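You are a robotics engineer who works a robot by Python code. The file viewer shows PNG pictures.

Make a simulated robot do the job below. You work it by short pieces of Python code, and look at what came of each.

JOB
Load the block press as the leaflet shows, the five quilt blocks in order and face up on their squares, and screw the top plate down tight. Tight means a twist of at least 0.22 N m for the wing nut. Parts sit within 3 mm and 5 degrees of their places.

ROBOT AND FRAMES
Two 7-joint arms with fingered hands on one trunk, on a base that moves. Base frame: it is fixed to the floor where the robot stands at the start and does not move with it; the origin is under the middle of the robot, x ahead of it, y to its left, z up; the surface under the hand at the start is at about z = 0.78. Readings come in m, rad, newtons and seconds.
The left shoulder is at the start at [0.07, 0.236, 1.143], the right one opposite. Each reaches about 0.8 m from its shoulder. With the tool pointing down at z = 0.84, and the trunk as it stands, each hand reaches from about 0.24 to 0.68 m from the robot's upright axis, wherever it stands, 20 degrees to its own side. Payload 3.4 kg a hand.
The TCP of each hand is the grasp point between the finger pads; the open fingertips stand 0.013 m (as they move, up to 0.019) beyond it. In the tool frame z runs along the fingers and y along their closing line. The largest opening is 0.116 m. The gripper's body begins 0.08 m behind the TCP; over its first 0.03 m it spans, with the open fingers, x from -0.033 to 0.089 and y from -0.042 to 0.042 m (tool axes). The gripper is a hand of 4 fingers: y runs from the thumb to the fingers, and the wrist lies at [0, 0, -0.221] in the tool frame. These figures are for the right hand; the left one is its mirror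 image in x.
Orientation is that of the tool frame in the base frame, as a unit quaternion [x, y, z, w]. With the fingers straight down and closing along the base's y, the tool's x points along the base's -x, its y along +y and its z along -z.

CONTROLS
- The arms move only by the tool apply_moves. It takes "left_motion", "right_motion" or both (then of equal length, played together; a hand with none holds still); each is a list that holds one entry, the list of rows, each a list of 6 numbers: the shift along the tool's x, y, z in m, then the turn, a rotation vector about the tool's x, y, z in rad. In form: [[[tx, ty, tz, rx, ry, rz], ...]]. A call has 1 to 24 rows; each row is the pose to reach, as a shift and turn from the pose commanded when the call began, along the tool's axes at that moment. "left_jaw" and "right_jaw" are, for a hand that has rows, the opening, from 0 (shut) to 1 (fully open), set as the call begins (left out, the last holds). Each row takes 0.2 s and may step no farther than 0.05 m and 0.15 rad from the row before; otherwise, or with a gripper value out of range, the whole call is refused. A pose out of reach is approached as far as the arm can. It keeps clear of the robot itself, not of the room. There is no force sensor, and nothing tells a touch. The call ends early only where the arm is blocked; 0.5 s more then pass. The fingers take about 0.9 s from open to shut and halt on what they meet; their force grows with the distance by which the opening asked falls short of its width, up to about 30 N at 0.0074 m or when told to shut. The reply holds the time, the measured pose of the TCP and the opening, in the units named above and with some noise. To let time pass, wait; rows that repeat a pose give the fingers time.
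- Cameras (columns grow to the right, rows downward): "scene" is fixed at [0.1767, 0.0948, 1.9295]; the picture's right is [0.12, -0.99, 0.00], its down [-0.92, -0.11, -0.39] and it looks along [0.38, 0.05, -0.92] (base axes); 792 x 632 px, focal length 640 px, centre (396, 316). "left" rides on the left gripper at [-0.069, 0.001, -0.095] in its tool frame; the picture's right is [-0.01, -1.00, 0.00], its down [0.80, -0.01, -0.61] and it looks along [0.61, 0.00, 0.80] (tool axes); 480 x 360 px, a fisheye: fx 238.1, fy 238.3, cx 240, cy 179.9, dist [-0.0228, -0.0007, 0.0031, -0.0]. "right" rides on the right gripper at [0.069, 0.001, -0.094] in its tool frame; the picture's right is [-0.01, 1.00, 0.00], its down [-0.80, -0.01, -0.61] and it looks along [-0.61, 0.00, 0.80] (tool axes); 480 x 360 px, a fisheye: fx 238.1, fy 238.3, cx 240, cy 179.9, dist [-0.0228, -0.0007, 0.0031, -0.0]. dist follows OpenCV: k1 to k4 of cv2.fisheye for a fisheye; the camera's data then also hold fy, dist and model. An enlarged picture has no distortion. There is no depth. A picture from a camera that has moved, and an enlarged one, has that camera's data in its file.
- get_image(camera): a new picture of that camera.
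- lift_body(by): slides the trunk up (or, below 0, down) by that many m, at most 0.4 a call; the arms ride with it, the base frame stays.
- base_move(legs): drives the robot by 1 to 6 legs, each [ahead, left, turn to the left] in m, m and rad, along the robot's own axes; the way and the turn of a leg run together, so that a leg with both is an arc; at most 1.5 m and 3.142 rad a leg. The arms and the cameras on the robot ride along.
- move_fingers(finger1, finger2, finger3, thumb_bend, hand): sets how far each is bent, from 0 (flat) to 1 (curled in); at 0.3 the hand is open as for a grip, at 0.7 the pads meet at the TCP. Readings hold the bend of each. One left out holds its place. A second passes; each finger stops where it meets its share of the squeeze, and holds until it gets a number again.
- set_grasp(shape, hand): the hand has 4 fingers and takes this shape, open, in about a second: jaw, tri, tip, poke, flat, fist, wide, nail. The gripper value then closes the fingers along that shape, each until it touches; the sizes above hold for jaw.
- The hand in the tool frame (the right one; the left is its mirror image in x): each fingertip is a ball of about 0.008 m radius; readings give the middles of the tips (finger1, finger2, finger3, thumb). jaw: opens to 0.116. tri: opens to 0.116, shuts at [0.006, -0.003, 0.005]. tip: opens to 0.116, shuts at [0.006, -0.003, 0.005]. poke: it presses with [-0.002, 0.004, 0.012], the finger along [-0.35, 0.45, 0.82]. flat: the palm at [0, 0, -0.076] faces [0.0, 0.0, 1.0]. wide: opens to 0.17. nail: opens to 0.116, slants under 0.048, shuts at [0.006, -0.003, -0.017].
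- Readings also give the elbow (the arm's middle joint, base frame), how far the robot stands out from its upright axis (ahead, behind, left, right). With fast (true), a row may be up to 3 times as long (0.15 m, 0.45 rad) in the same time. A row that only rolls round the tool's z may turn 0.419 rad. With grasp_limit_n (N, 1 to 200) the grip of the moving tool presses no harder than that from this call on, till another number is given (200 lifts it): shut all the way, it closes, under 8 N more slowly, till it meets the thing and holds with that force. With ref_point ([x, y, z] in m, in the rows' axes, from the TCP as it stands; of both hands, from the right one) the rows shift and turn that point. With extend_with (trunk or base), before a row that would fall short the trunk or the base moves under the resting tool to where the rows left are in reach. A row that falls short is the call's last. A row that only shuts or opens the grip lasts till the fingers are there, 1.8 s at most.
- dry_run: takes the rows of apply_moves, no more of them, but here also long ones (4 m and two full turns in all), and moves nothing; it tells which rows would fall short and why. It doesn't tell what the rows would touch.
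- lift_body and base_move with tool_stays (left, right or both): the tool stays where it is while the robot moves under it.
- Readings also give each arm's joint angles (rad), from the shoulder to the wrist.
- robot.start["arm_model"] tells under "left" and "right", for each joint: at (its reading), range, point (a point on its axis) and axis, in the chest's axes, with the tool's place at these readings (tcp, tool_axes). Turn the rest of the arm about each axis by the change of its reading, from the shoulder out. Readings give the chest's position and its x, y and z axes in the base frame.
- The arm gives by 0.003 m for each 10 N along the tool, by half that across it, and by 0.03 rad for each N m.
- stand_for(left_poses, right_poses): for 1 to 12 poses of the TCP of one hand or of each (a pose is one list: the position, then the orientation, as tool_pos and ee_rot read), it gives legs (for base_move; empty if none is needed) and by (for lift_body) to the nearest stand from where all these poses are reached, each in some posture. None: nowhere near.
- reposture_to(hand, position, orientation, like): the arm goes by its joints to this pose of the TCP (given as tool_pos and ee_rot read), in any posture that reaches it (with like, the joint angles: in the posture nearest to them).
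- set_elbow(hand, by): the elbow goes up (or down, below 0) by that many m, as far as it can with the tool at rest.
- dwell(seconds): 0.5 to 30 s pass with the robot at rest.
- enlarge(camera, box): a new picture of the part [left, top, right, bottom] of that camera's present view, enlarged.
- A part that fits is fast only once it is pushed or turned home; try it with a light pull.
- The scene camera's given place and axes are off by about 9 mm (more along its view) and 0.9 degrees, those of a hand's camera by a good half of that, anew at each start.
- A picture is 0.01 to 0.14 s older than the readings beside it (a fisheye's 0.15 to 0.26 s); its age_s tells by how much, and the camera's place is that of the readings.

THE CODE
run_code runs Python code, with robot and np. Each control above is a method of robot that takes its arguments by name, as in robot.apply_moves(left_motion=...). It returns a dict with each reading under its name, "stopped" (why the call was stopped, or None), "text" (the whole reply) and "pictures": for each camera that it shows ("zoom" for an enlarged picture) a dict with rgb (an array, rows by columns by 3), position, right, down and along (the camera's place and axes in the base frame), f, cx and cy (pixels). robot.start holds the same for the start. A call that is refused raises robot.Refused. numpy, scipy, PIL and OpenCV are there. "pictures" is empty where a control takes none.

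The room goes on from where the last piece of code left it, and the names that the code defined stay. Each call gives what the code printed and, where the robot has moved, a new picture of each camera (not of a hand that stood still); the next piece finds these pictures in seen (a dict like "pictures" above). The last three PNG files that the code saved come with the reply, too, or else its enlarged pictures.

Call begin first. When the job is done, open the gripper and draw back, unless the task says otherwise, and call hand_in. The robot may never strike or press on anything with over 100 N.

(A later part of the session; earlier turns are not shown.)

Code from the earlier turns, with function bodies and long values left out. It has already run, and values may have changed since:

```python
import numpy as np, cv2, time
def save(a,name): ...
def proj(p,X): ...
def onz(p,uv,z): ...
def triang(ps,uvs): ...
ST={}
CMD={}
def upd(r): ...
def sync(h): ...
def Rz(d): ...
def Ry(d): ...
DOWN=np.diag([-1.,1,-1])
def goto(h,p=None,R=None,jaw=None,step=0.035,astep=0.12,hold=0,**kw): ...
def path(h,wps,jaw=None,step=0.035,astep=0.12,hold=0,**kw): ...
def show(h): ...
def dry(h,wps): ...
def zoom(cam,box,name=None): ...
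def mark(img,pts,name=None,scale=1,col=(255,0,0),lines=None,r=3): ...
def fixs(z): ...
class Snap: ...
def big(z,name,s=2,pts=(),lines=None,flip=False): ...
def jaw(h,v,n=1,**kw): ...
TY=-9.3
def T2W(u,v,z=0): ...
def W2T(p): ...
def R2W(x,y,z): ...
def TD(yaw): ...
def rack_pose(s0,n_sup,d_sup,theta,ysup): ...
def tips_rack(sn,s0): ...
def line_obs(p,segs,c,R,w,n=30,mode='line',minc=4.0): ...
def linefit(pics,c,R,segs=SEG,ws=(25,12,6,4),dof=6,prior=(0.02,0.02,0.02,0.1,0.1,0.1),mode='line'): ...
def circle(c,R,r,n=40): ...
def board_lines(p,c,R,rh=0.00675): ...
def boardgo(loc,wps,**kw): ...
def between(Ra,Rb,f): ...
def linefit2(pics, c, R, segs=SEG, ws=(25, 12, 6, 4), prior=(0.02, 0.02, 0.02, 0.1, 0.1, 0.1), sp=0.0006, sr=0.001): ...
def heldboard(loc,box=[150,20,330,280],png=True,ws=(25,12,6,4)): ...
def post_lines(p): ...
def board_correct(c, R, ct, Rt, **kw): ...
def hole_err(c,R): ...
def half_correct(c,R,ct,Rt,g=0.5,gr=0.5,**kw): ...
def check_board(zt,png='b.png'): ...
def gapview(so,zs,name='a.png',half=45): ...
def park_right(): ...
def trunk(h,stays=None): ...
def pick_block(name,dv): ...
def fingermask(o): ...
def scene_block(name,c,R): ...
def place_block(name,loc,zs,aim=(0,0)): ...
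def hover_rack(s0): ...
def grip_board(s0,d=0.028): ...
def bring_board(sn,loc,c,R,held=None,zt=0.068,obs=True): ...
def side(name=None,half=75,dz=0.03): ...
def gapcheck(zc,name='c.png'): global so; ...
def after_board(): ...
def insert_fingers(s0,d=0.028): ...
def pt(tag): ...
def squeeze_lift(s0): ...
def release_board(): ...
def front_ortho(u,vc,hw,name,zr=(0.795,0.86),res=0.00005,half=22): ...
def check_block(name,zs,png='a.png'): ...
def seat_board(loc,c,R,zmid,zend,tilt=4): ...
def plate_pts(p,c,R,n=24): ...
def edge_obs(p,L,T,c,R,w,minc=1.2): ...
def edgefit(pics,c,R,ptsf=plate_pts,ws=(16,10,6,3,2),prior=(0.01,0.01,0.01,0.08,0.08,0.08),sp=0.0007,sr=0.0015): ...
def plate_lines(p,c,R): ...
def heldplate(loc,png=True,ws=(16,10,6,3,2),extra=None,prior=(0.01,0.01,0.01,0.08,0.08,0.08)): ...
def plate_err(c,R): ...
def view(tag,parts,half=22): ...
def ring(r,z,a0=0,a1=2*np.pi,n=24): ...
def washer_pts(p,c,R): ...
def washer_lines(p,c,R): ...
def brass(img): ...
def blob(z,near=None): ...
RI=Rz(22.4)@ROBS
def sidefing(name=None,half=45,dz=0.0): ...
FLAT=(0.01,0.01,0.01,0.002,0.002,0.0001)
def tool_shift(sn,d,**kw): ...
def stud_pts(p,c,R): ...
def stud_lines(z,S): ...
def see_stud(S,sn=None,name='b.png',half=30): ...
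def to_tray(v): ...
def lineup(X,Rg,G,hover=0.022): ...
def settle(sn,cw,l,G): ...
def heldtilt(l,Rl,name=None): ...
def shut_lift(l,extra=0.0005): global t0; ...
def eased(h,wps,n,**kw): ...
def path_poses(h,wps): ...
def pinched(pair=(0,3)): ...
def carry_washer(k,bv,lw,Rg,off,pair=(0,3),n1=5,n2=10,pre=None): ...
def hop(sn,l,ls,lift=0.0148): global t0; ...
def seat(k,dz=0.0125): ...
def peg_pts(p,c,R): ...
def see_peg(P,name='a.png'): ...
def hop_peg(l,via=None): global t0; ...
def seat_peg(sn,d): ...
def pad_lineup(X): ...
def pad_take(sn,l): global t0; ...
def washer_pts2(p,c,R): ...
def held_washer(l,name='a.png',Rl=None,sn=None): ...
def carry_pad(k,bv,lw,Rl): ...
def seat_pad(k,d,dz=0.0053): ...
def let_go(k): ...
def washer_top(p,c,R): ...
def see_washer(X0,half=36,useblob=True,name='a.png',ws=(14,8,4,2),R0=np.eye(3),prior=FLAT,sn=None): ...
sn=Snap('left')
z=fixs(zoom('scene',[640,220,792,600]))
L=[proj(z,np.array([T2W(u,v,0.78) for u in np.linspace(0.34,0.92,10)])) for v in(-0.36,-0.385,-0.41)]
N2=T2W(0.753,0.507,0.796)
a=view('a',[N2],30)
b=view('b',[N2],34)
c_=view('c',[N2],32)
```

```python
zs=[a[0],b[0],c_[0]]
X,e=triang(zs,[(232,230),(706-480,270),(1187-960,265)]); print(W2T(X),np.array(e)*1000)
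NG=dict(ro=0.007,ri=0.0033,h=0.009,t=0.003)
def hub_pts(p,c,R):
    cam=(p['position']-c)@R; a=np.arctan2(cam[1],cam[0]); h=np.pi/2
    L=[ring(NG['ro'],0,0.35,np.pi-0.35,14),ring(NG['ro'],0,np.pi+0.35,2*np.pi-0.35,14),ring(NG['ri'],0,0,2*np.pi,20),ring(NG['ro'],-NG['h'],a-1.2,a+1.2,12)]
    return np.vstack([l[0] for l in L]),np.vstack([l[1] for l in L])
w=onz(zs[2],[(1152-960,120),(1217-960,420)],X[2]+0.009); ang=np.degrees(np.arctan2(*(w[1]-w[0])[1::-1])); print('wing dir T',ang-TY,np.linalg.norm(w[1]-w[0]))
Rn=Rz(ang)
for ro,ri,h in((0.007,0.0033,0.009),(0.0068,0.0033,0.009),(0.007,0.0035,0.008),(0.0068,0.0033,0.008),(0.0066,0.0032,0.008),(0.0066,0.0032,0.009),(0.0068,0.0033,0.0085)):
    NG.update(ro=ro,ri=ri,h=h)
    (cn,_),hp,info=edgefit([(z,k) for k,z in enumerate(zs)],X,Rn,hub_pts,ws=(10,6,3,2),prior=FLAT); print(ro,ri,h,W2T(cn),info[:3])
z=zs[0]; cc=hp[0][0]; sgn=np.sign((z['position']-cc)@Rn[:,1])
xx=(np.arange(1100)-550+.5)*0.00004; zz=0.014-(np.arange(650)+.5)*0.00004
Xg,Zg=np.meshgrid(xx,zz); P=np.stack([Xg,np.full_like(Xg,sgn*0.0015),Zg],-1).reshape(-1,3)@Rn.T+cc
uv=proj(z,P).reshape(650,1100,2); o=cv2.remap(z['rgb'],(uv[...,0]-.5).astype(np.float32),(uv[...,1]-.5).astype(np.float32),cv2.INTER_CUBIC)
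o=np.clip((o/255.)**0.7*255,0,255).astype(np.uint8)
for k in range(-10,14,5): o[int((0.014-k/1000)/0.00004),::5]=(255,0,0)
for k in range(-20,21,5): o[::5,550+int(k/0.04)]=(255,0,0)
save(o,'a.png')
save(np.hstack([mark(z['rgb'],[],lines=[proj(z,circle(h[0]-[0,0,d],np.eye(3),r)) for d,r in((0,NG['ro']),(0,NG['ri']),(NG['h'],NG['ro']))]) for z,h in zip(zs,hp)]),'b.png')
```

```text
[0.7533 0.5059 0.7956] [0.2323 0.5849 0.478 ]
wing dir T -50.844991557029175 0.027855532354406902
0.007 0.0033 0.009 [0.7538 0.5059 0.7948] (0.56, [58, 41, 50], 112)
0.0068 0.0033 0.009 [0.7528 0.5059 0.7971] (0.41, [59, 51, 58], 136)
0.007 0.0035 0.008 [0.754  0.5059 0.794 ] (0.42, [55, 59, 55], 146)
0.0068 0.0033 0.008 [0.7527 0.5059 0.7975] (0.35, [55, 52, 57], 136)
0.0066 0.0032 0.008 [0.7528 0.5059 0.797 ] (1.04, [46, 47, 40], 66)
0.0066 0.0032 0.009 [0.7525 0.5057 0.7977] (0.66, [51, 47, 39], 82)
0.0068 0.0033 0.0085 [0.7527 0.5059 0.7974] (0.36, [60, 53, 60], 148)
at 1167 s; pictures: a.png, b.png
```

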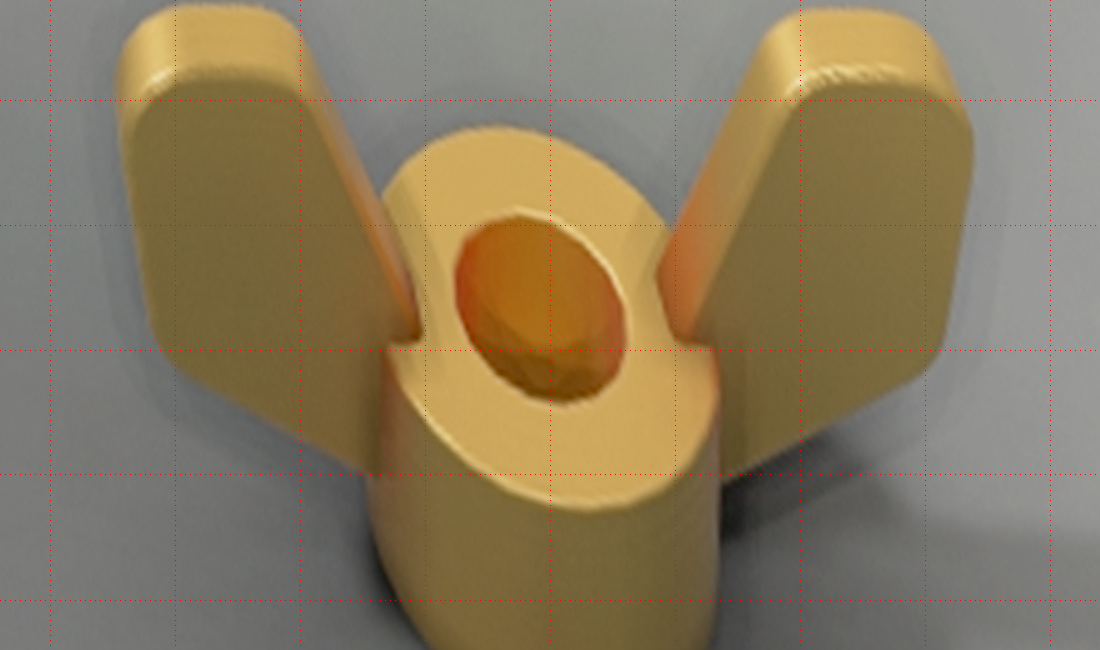

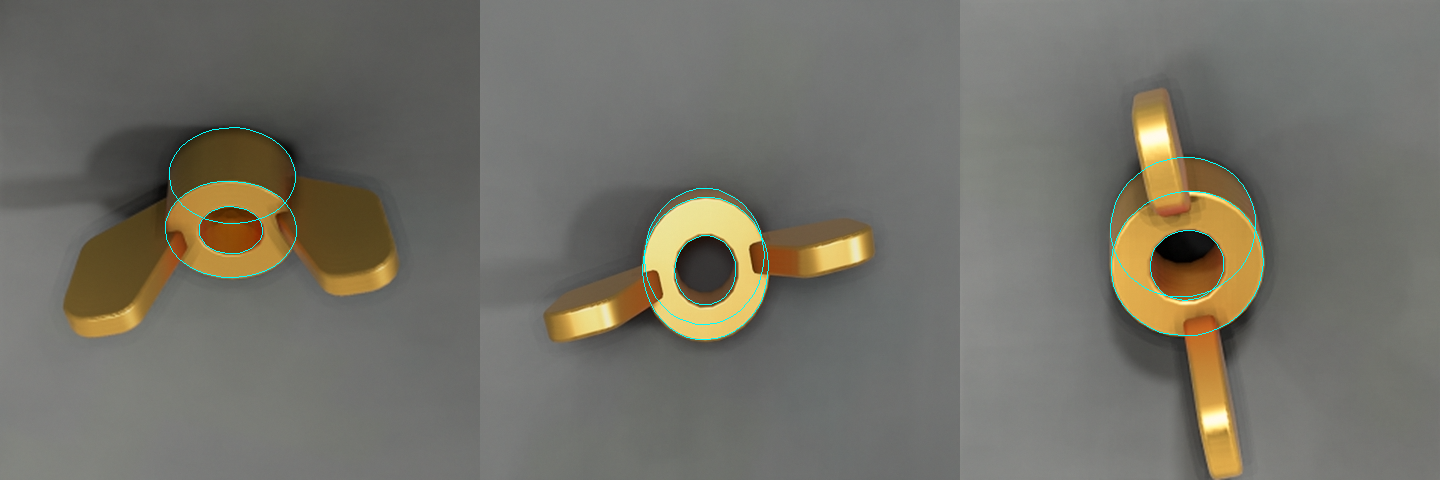

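```python
code='''
NG=dict(ro=0.0069,ri=0.0034,h=0.0087,t=0.003)
WO=np.array([(5.4,0.3),(9.9,10.0),(11.0,10.8),(15.0,10.8),(16.4,10.0),(17.0,8.3),(15.8,0.2),(15.0,-0.8),(7.2,-5.0)])*0.001
def nut_pts(p,c,R):
    cam=(p['position']-c)@R; a=np.arctan2(cam[1],cam[0])
    L=[ring(NG['ro'],0,0.4,np.pi-0.4,12),ring(NG['ro'],0,np.pi+0.4,2*np.pi-0.4,12),ring(NG['ri'],0,0,2*np.pi,16),ring(NG['ro'],-NG['h'],a-1.3,a+1.3,12)]
    P=[l[0] for l in L]; T=[l[1] for l in L]
    for sx in(1,-1):
        for A,B in zip(WO,WO[1:]):
            ln=np.linalg.norm(B-A); t=(B-A)/ln; n=np.array([-t[1]*sx,0,t[0]]); k=max(1,int(ln/0.0014)); f=(np.arange(k)+.5)[:,None]/k; Q=A+(B-A)*f
            for sy in(1,-1):
                X=np.c_[Q[:,0]*sx,np.full(k,sy*NG['t']/2),Q[:,1]]
                v1=(cam-X[0])@n>0; v2=(cam[1]-X[0,1])*sy>0
                if v1!=v2: P.append(X); T.append(np.tile([t[0]*sx,0,t[1]],(k,1)))
    return np.vstack(P),np.vstack(T)
def nut_lines(z,c,R):
    L=[proj(z,circle(c-R[:,2]*d,R,r)) for d,r in((0,NG['ro']),(0,NG['ri']),(NG['h'],NG['ro']))]
    for sx in(1,-1):
        for sy in(1,-1): L.append(proj(z,np.c_[WO[:,0]*sx,np.full(len(WO),sy*0.0015),WO[:,1]]@R.T+c))
    return L
NFLAT=(0.01,0.01,0.001,0.002,0.002,0.3)
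def yawT(R): return (np.degrees(np.arctan2(R[1,0],R[0,0]))-TY)
def see_nut(c0,R0,half=42,name='a.png',prior=NFLAT,ws=(20,12,6,3,2),sn=None,starts=((0,0,0),),ptsf=nut_pts):
    sn=sn or Snap('left'); z=sn.at(c0+R0[:,2]*0.002,half); best=None
    for dx,dy,da in starts:
        (c,R),hp,info=edgefit([(z,None)],c0+sn.Rt@[dx,dy,0],R0@Rz(da),ptsf,ws=ws,prior=prior)
        if best is None or info[2]>best[0]: best=(info[2],c,R,info)
    _,c,R,info=best; l=sn.Rt.T@(c-sn.pt); Rl=sn.Rt.T@R; rel=(np.degrees(np.arctan2(Rl[1,0],Rl[0,0]))+90)%180-90
    print('nut T',W2T(c),'yaw',round(yawT(R),1),'in tool',(l*1000).round(2),'rel',round(rel,1),'axis',Rl[:,2].round(3),info[:3])
    if name: big(z,name,1.5,lines=nut_lines(z,c,R))
    return sn,c,R,l,rel
ST9=[(dx,dy,0) for dx in(0,-0.0015,0.0015) for dy in(0,-0.0015,0.0015)]
'''
open('/workdir/runs/start0/lib10.py','w').write(code); exec(code)
(cn,Rn),hp,info=edgefit([(z,k) for k,z in enumerate(zs)],X,Rn,nut_pts,ws=(10,6,3,2),prior=(0.01,0.01,0.01,0.002,0.002,0.3)); print(W2T(cn),yawT(Rn),info)
save(np.hstack([mark(z['rgb'],[],lines=nut_lines(z,*h)) for z,h in zip(zs,hp)]),'b.png')
GN=np.array([0,0,0.0043+0.005]); Rg=TD(yawT(Rn)+180)
goto('left',cn-Rg@GN+[0,0,0.025],Rg,jaw=0.25,step=0.015); show('left')
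sn,cn,Rn,l,rel=see_nut(cn,Rn,starts=ST9)
```

```text
[0.7534 0.5059 0.7957] -50.993681152658226 (0.26, [88, 97, 100], 249, array([-0.2,  0. , -0.1]))
left pos [0.8265 0.3779 0.8291] errmm [ 1.3  0.4 -0.9] errdeg [0.37 0.18 0.19] gap 0.0274 q [ 0.68  1.96 -1.39  1.39  2.06 -1.   -1.74] elbow [0.6394, 0.5643, 1.2037]
nut T [0.7526 0.5058 0.7959] yaw -51.0 in tool [-0.03  1.51 33.03] rel 0.2 axis [-0.005  0.002 -1.   ] (0.18, [99], 90)
at 1168 s; pictures: scene, left, b.png, a.png
```

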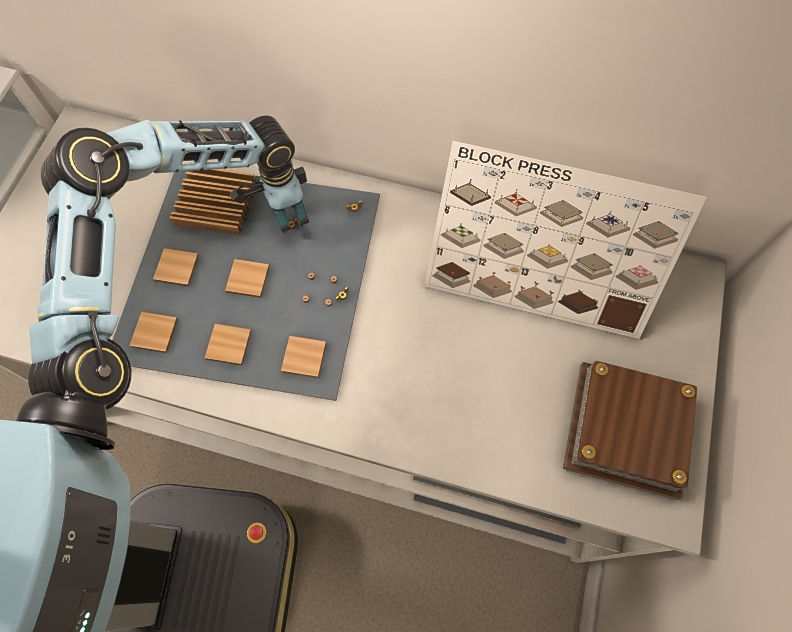

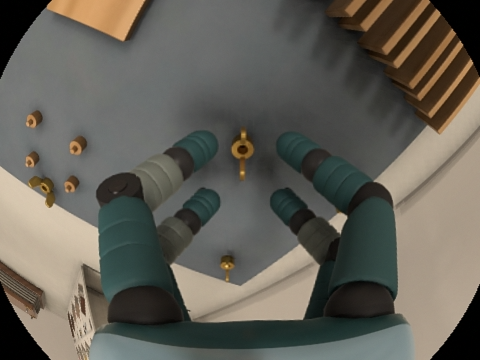

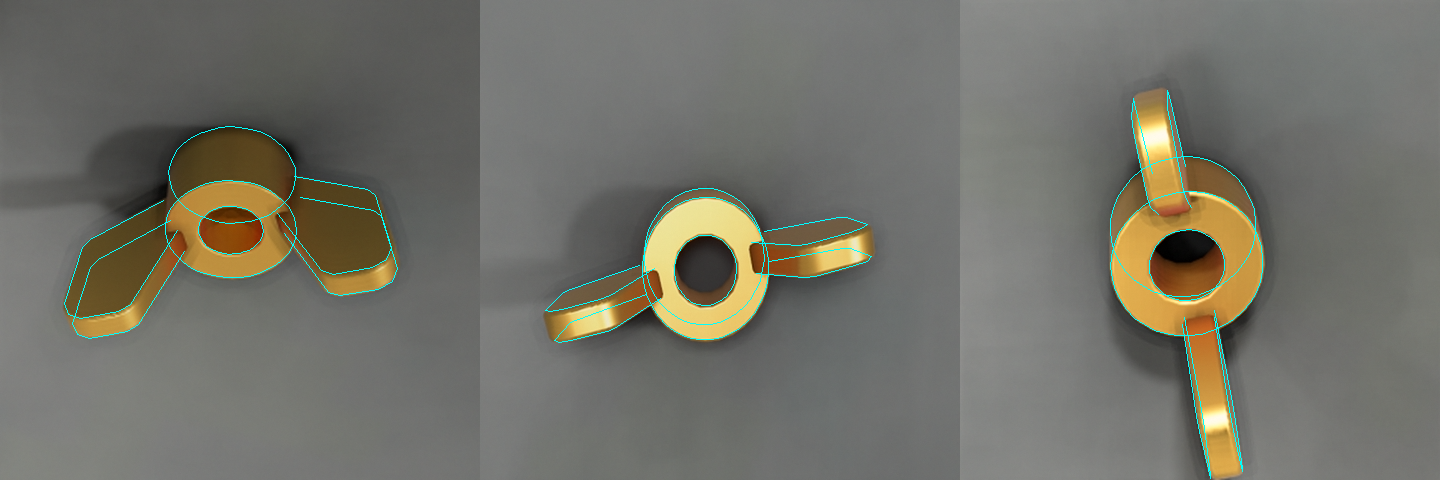

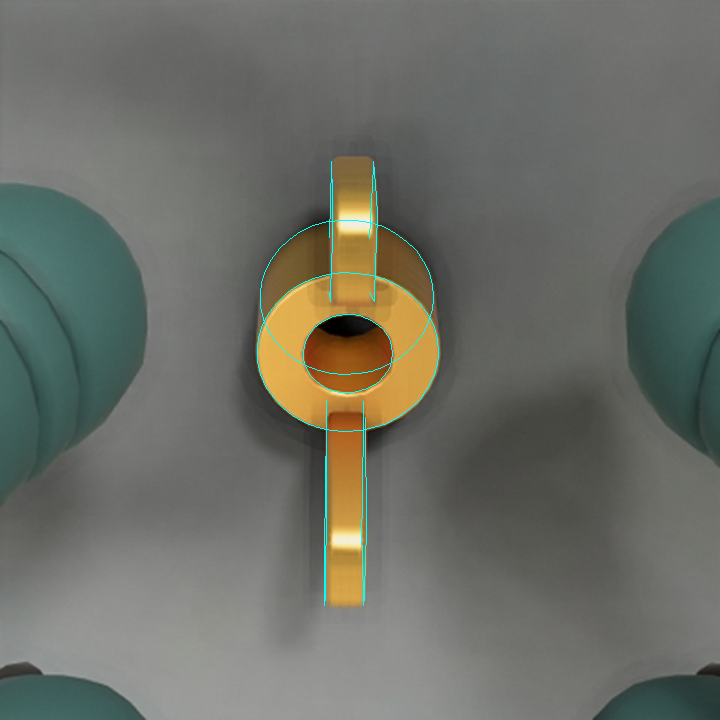

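```python
def nut_settle(sn,cn,Rn,l,rel):
    d=l-GN; goto('left',CMD['left'][0]+sn.Rt@(d-[0,0,0.005]),CMD['left'][1]@Rz(rel),step=0.006)
    sn,cn,Rn,l,rel=see_nut(cn,Rn,name=None,starts=ST9[:3])
    d=l-GN; tool_shift(sn,d*[0.6,0.6,1],step=0.002)
    return see_nut(cn,Rn,name='b.png',starts=ST9[:3])
sn,cn,Rn,l,rel=nut_settle(sn,cn,Rn,l,rel)
if np.abs(l-GN).max()<0.001:
    jaw('left',0.0,1,grasp_limit_n=12); upd(robot.dwell(seconds=1)); pt('shut')
    NHELD=(0.003,0.003,0.002,0.15,0.15,0.15)
    sn,cn,Rn,l,rel=see_nut(cn,Rn,prior=NHELD,ws=(10,6,3,2)); print((sn.tips*1000).round(1))
```

```text
nut T [0.7527 0.5054 0.7955] yaw -51.0 in tool [-0.34  0.36 13.99] rel 0.1 axis [-0.004  0.001 -1.   ] (0.21, [99], 83)
nut T [0.7528 0.5054 0.7959] yaw -50.9 in tool [-0.12 -0.13  8.58] rel 0.2 axis [-0.005  0.002 -1.   ] (0.25, [99], 81)
shut [0.7, 0.72, 0.71, 0.7] [ 8.   4.1  5.6  3.8 -5.   4.5 -1.1  2.9]
nut T [0.7525 0.5055 0.796 ] yaw -49.6 in tool [-0.37  0.11  8.52] rel -1.1 axis [-0.15  -0.013 -0.989] (0.58, [53], 36)
[[-18.6   8.    4.1]
 [ 19.    5.6   3.8]
 [ 19.   -5.    4.5]
 [-19.1  -1.1   2.9]]
at 1175 s; pictures: scene, left, b.png, a.png
```

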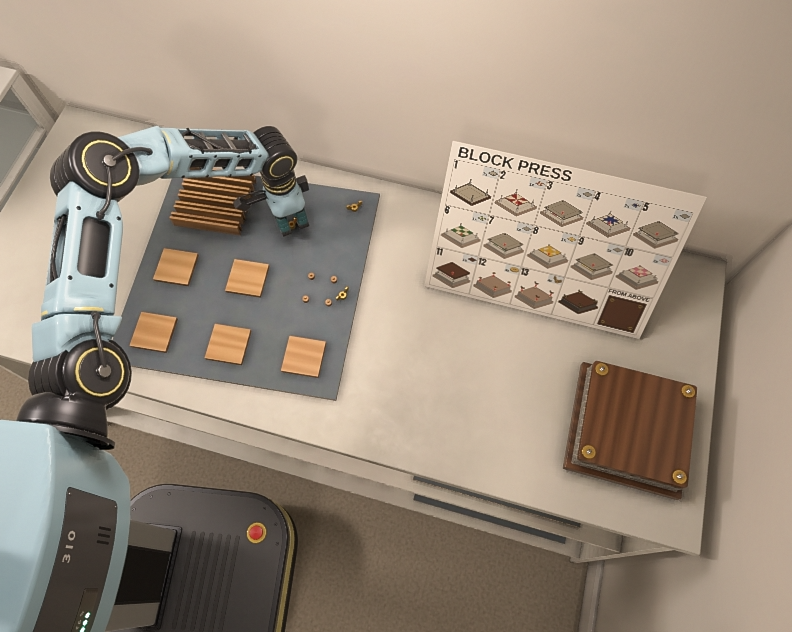

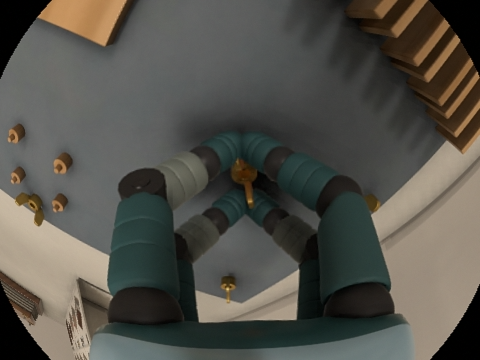

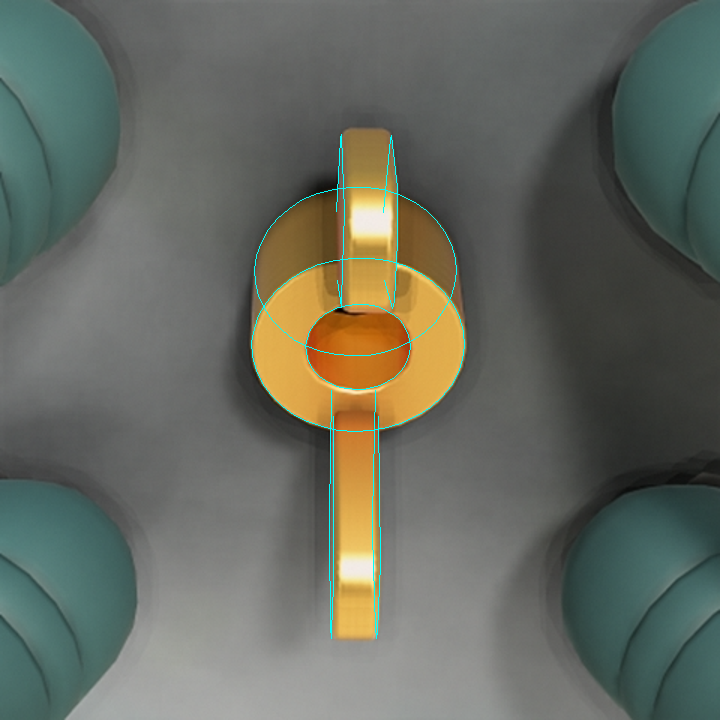

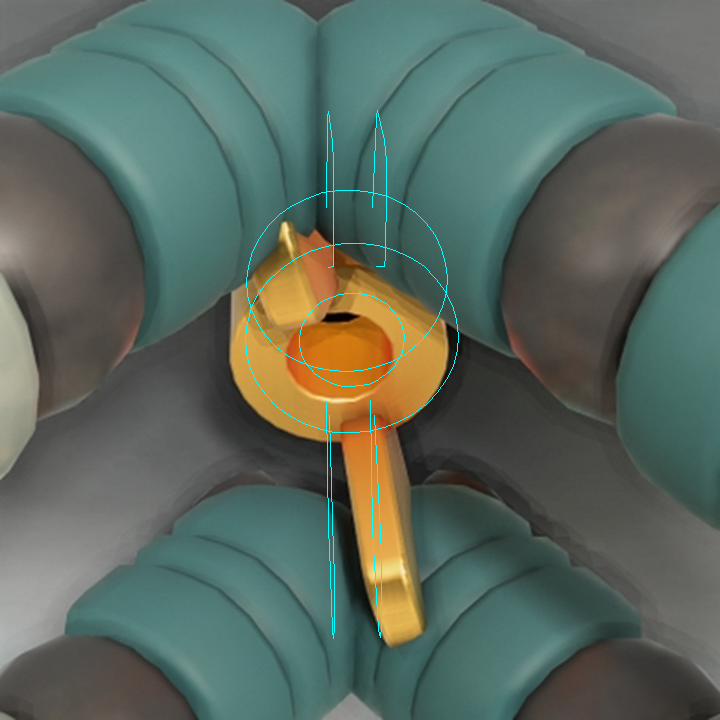

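```python
def nut_pts_held(p,c,R):
    P,T=nut_pts(p,c,R); X=(P@R.T+c-SNH.pt)@SNH.Rt
    k=(X[:,0]>-0.004)&((X[:,0]<0.008)|(P[:,2]>0.004)); return P[k],T[k]
SNH=sn; R0=Rz(TY-51)
_,c1,R1,l1,rel1=see_nut(cn,R0,sn=sn,prior=(0.003,0.003,0.001,0.05,0.05,0.3),ws=(12,6,3,2),starts=[(dx,dy,da) for dx in(0,0.001) for dy in(0,0.0012) for da in(-18,-12,12,18)],ptsf=nut_pts_held)
print(((np.array([[0.0167,0,0.006],[-0.0167,0,0.006]])@R1.T+c1-sn.pt)@sn.Rt*1000).round(1))
```

```text
nut T [0.7522 0.5046 0.797 ] yaw -34.3 in tool [0.08 0.94 7.44] rel -16.4 axis [-0.019 -0.017 -1.   ] (0.26, [50], 45)
[[ 16.   -3.9   1.2]
 [-16.    5.6   1.7]]
at 1175 s; pictures: a.png
```

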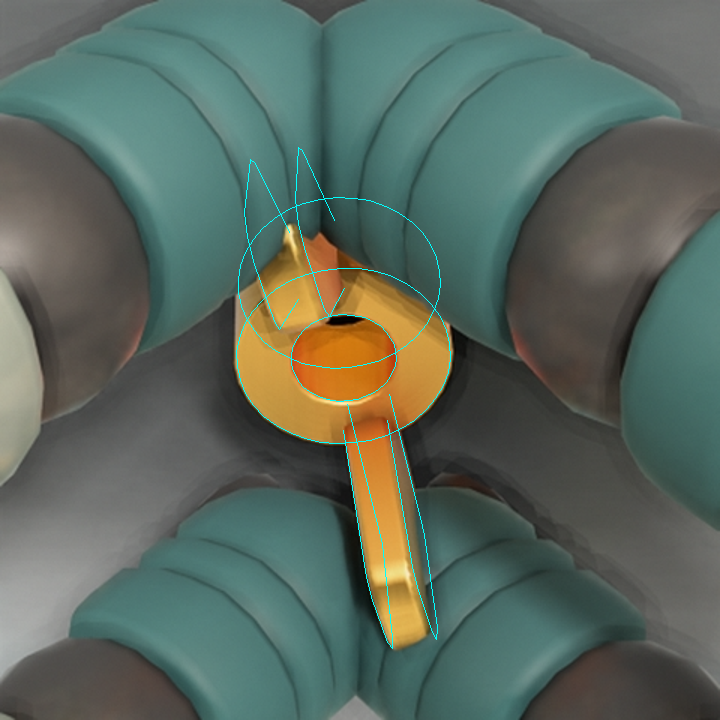

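```python
def held_nut(l,Rl,name='a.png',ptsf=None,starts=((0,0,0),),prior=(0.003,0.003,0.003,0.15,0.15,0.3),ws=(12,6,3,2)):
    global SNH
    SNH=Snap('left'); sn=SNH
    _,c,R,l,rel=see_nut(sn.pt+sn.Rt@l,sn.Rt@Rl,sn=sn,prior=prior,ws=ws,starts=starts,ptsf=ptsf or nut_pts_held,name=name); print('   tips',(sn.tips[:,1:]*1000).round(1).ravel(),ST['clock'])
    return sn,c,l,sn.Rt.T@R
Rl=sn.Rt.T@R1; l=l1
goto('left',CMD['left'][0]+[0,0,0.003],step=0.0015)
sn,c,l,Rl=held_nut(l,Rl,'b.png',starts=ST9[:3]); upd(robot.dwell(seconds=8)); sn,c,l,Rl=held_nut(l,Rl,starts=ST9[:3])
```

```text
nut T [0.7512 0.5056 0.8004] yaw -34.2 in tool [-0.37  1.    6.88] rel -16.6 axis [-0.014 -0.016 -1.   ] (0.16, [49], 42)
   tips [ 8.   4.1  5.6  3.8 -5.   4.5 -1.1  2.9] 1175.9
nut T [0.7506 0.5061 0.8014] yaw -33.0 in tool [-1.13  1.06  5.84] rel -17.8 axis [-0.006  0.    -1.   ] (0.25, [46], 45)
   tips [ 8.   4.1  5.6  3.8 -5.   4.5 -1.1  2.9] 1184.4
at 1184 s; pictures: scene, left, b.png, a.png
```

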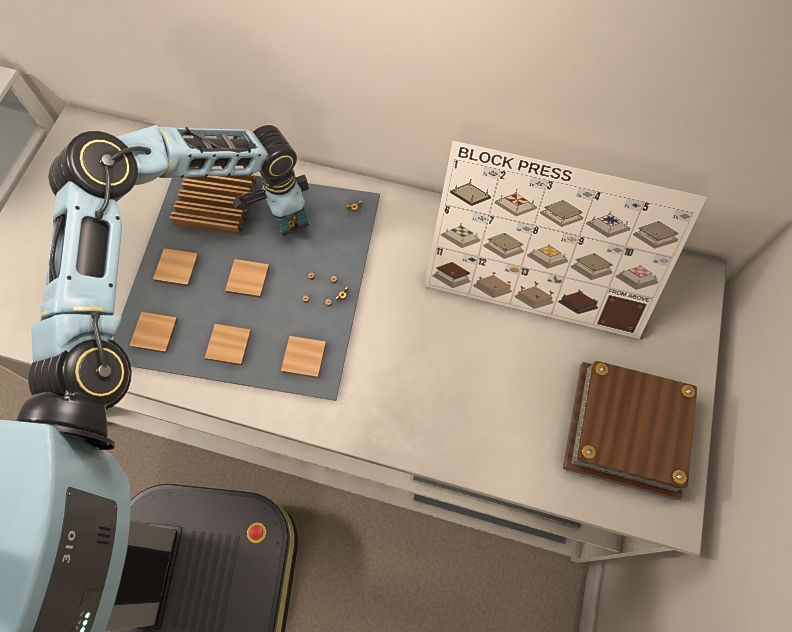

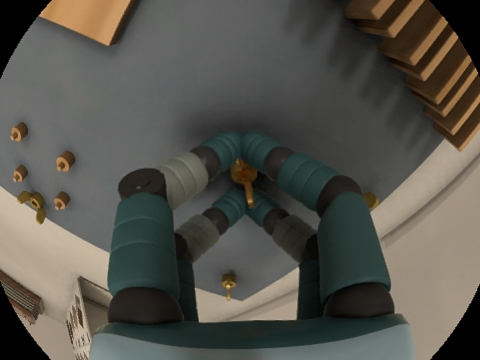

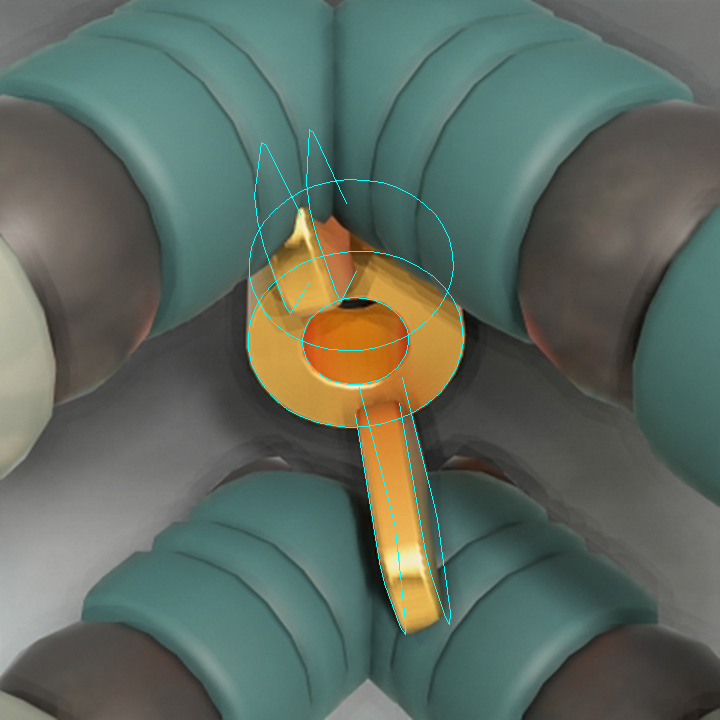

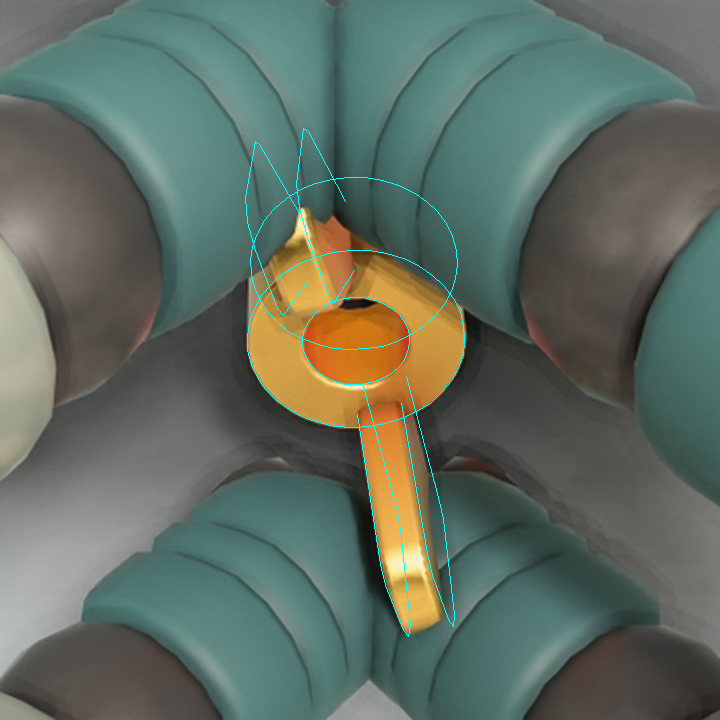

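```python
sync('right'); wps=[(R2W(0.40,-0.05,0.98),Rz(TY-30)@Ry(-20)@DOWN),(R2W(0.44,0.15,0.93),RI),(R2W(0.44,0.15,0.81),RI)]
t=dry('right',wps); print(t)
if t.startswith('every'):
    path('right',wps); show('right'); si=Snap('right'); print(W2T(si.F['position']),W2T(si.pt))
    v_=W2T(si.F['position'])[1]
    eased('left',[(CMD['left'][0]+[0,0,0.035],None)],5)
    eased('left',[(T2W(0.62,v_+0.05,0.84),TD(170)),(T2W(0.42,v_,0.83),TD(180))],20); show('left')
    sn,c,l,Rl=held_nut(l,Rl,'b.png',starts=[(0,0,4),(0,0,7),(0,0,-5)])
    z1=si.at(c,30); big(z1,'a.png',2,lines=nut_lines(z1,c,sn.Rt@Rl),flip=True)
```

```text
every row is in reach
right fingertips at the last pose, as now bent (base frame): [[0.291, 0.213, 0.793], [0.316, 0.209, 0.822], [0.295, 0.079, 0.822], [0.271, 0.083, 0.794]]
right pos [0.2891 0.1466 0.813 ] errmm [-2.  -0.2  3. ] errdeg [0.03 0.21 0.12] gap 0.1159 q [ 1.02  0.33 -1.48  1.6  -1.92  0.66  1.34] elbow [-0.1565, 0.2869, 0.9988]
[0.1513 0.1942 0.8215] [0.2623 0.1906 0.8121]
left pos [0.4478 0.1229 0.8286] errmm [ 1.9 -0.9 -1.4] errdeg [ 0.26  0.32 -0.22] gap 0.0001 q [ 0.78  1.   -0.85  1.77  1.19 -1.66  0.43] elbow [0.5964, 0.3923, 1.0366]
nut T [0.4222 0.1911 0.8212] yaw 19.8 in tool [-0.26  1.27  6.5 ] rel -20.0 axis [-0.027 -0.02  -0.999] (0.22, [48], 42)
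   tips [ 8.   4.1  4.3  3.9 -5.   4.5 -1.1  2.9] 1194.6
at 1195 s; pictures: scene, right, left, b.png, a.png
```

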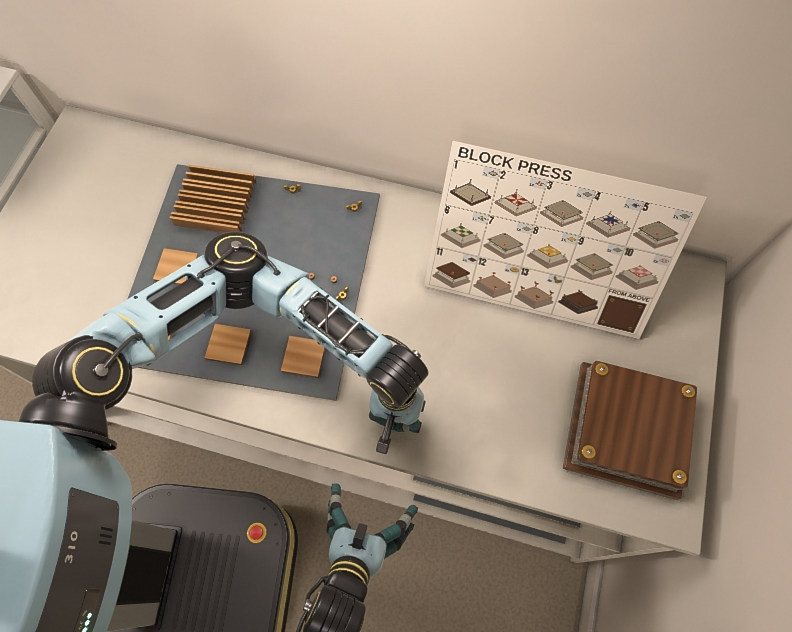

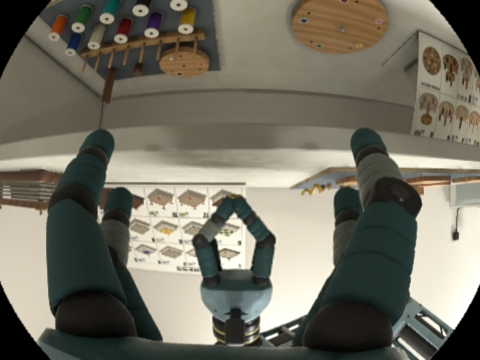

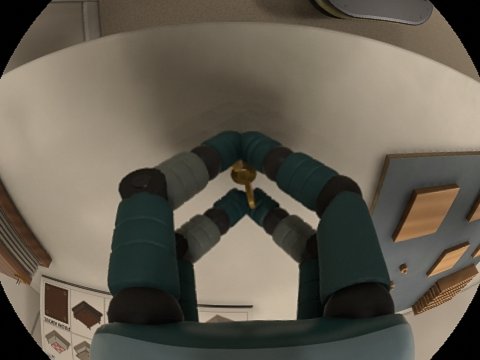

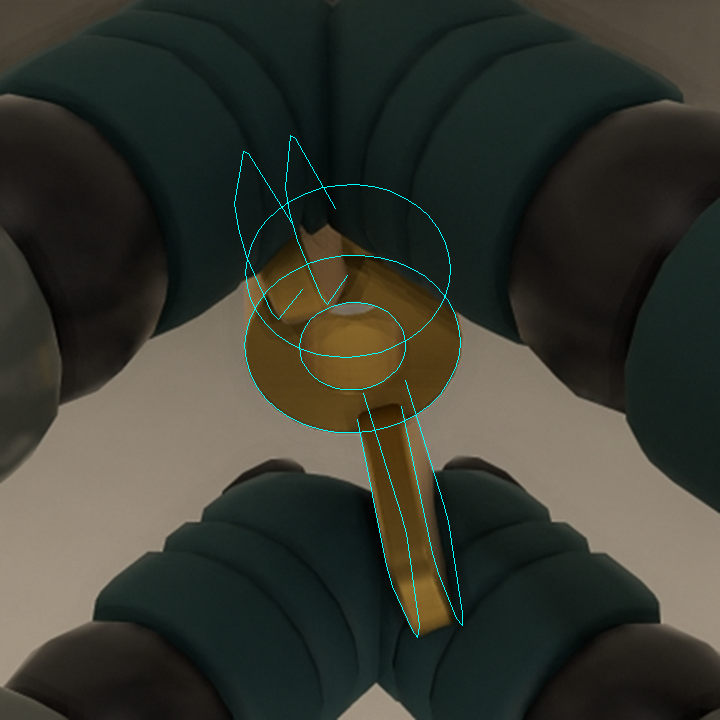

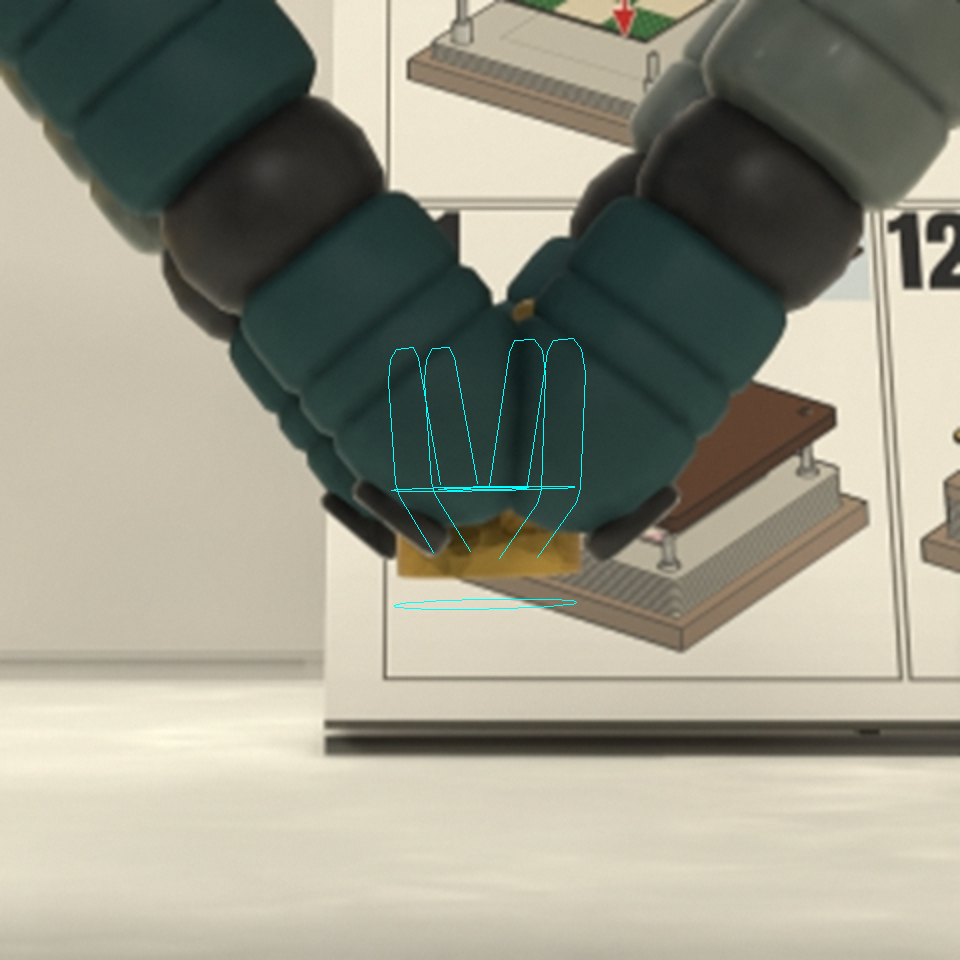

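```python
eased('left',[(T2W(0.46,v_,0.815),None),(T2W(0.46,v_,0.7985),None)],8)
sn=Snap('left'); z1=si.at(sn.pt-[0,0,0.012],24); big(z1,'a.png',2,flip=True); show('left')
```

```text
left pos [0.4876 0.1163 0.7979] errmm [ 2.3 -1.  -0.6] errdeg [0.12 0.1  0.24] gap 0.0001 q [ 0.73  1.04 -0.85  1.66  1.18 -1.56  0.31] elbow [0.6031, 0.4014, 1.034]
at 1197 s; pictures: scene, left, a.png
```

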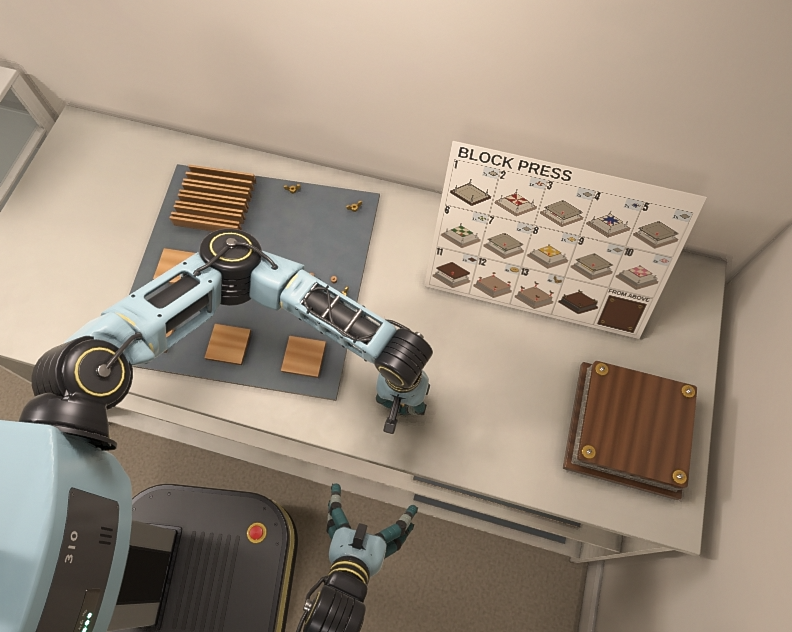

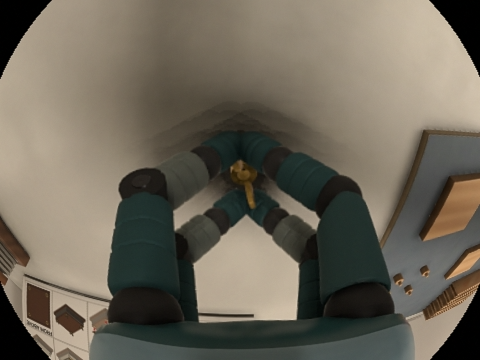

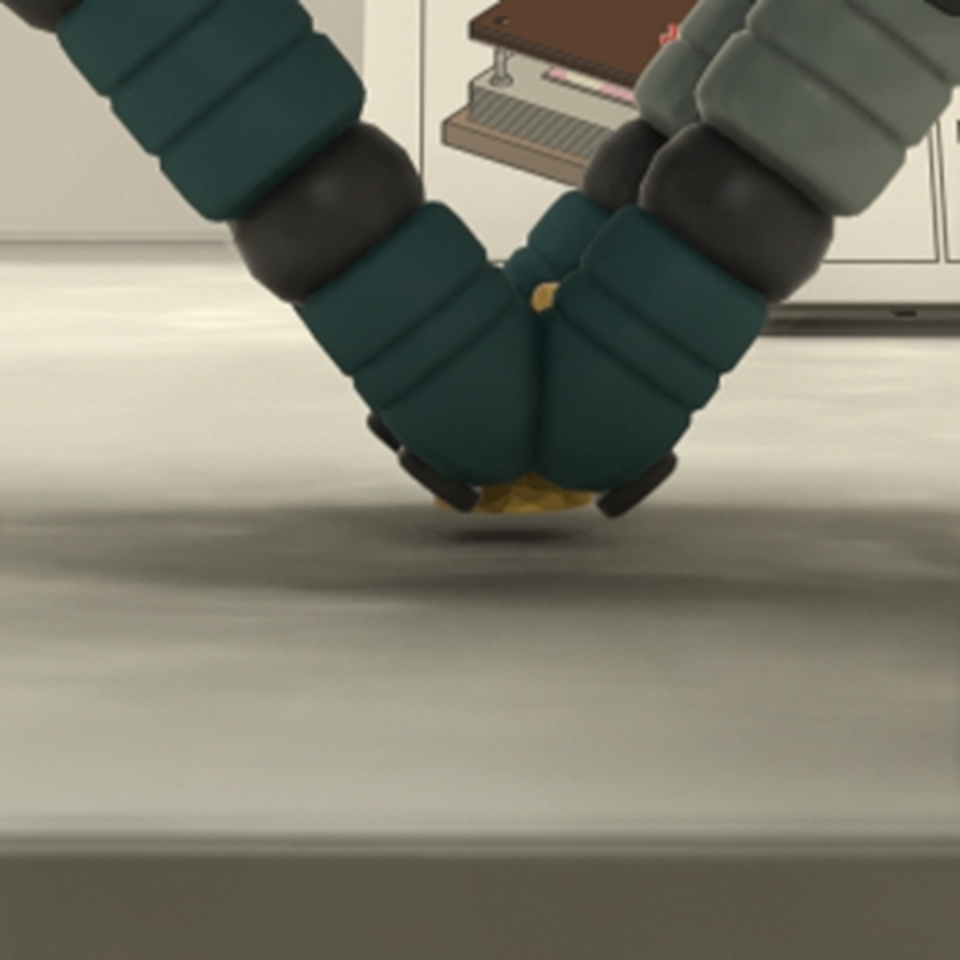

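```python
goto('left',CMD['left'][0]+[0,0,-0.0022],step=0.001)
jaw('left',0.25,1,grasp_limit_n=5); upd(robot.dwell(seconds=1))
goto('left',CMD['left'][0]+[0,0,0.025],step=0.008,grasp_limit_n=200)
sn,cn,Rn,l,rel=see_nut(T2W(0.462,v_-0.002,0.7887),Rz(TY+18),starts=[(dx,dy,da) for dx in(0,-0.002,0.002) for dy in(0,0.002,-0.002) for da in(0,-12,12)])
```

```text
nut T [0.462  0.1928 0.7886] yaw 34.6 in tool [-0.03  1.09 32.93] rel -34.4 axis [-0.001 -0.    -1.   ] (0.22, [85], 75)
at 1202 s; pictures: scene, left, a.png
```

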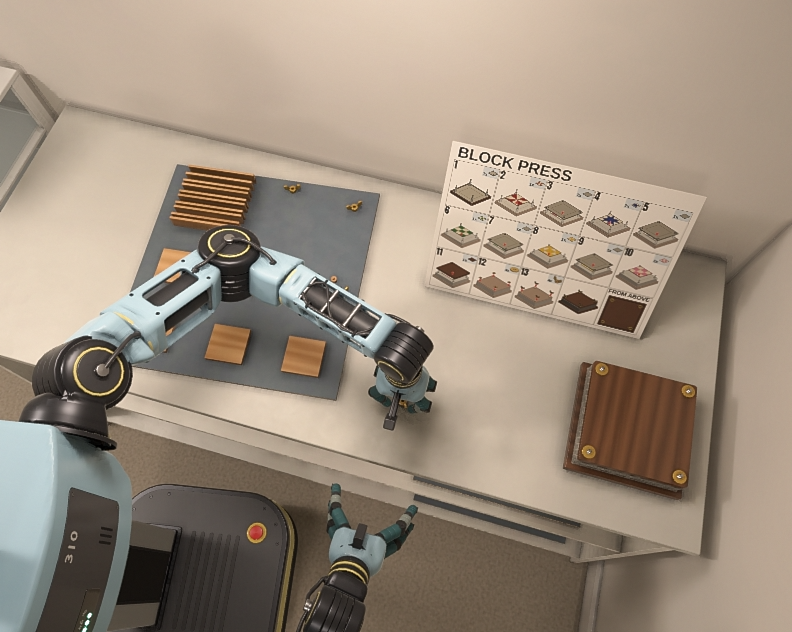

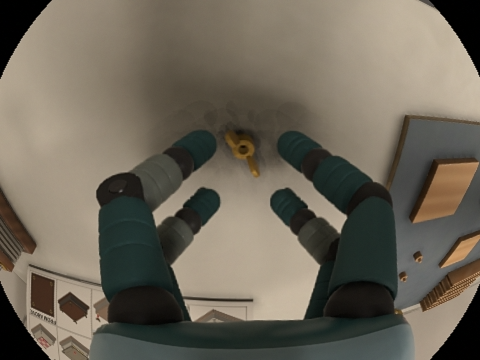

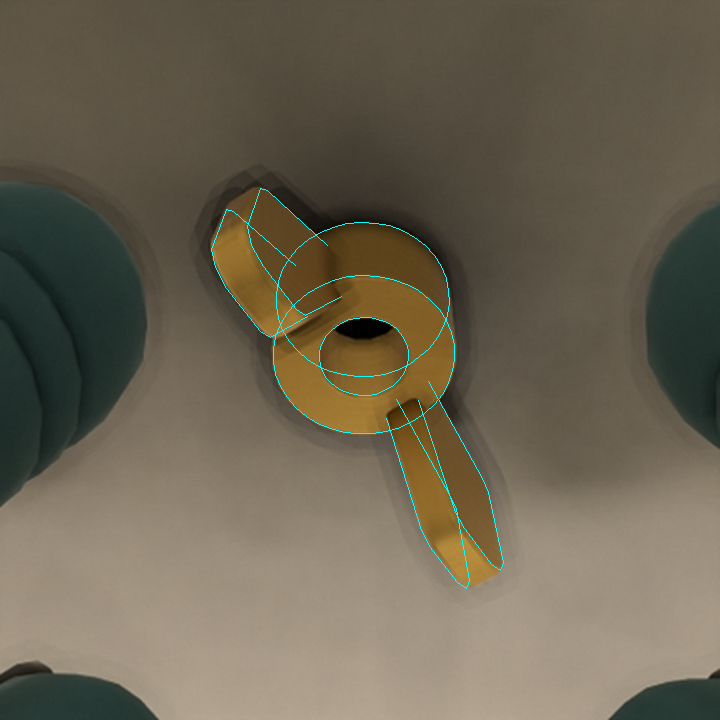

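```python
GB=np.array([-0.019,0,0.0045+0.0068])
def relB(rel): return (rel%180)-90
def nut_lineup(cn,Rn,yaw,G=None):
    G=GB if G is None else G; R_=TD(yaw)
    path('left',[(cn-R_@G+[0,0,0.045],R_),(cn-R_@G+[0,0,0.026],R_)],jaw=0.40,astep=0.15); show('left')
    sn,cn,Rn,l,rel=see_nut(cn,Rn,name='c.png',starts=ST9)
    R_=CMD['left'][1]@Rz(relB(rel)); goto('left',CMD['left'][0]+sn.Rt@l-sn.Rt@Rz(relB(rel))@G+[0,0,0.005],R_,step=0.006)
    sn,cn,Rn,l,rel=see_nut(cn,Rn,name=None,starts=ST9[:3],half=48)
    d=l-G; tool_shift(sn,d*[0.6,0.6,1],step=0.002)
    return see_nut(cn,Rn,name='b.png',starts=ST9[:3],half=52)
sn,cn,Rn,l,rel=nut_lineup(cn,Rn,124.6); print((sn.tips*1000).round(1))
```

```text
left pos [0.4963 0.0984 0.8248] errmm [ 1.1  0.  -1.1] errdeg [0.12 0.19 0.43] gap 0.0458 q [ 0.85  1.02 -0.88  1.59  1.22 -1.62 -0.7 ] elbow [0.5958, 0.3876, 1.0455]
nut T [0.4623 0.1935 0.7888] yaw 34.6 in tool [-20.98   0.89  36.68] rel -89.6 axis [-0.002  0.    -1.   ] (0.32, [98], 87)
nut T [0.4618 0.1932 0.7895] yaw 34.7 in tool [-18.1    0.68  15.67] rel 89.8 axis [-0.003  0.001 -1.   ] (0.48, [96], 89)
nut T [0.4612 0.1921 0.7888] yaw 34.7 in tool [-19.39   0.28  11.18] rel 89.9 axis [-0.004  0.002 -1.   ] (0.46, [99], 88)
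[[-19.2  31.6   5.1]
 [ 19.2  31.    4.7]
 [ 19.2 -30.7   4.9]
 [-18.2 -30.7   5.2]]
at 1207 s; pictures: scene, left, c.png, b.png
```

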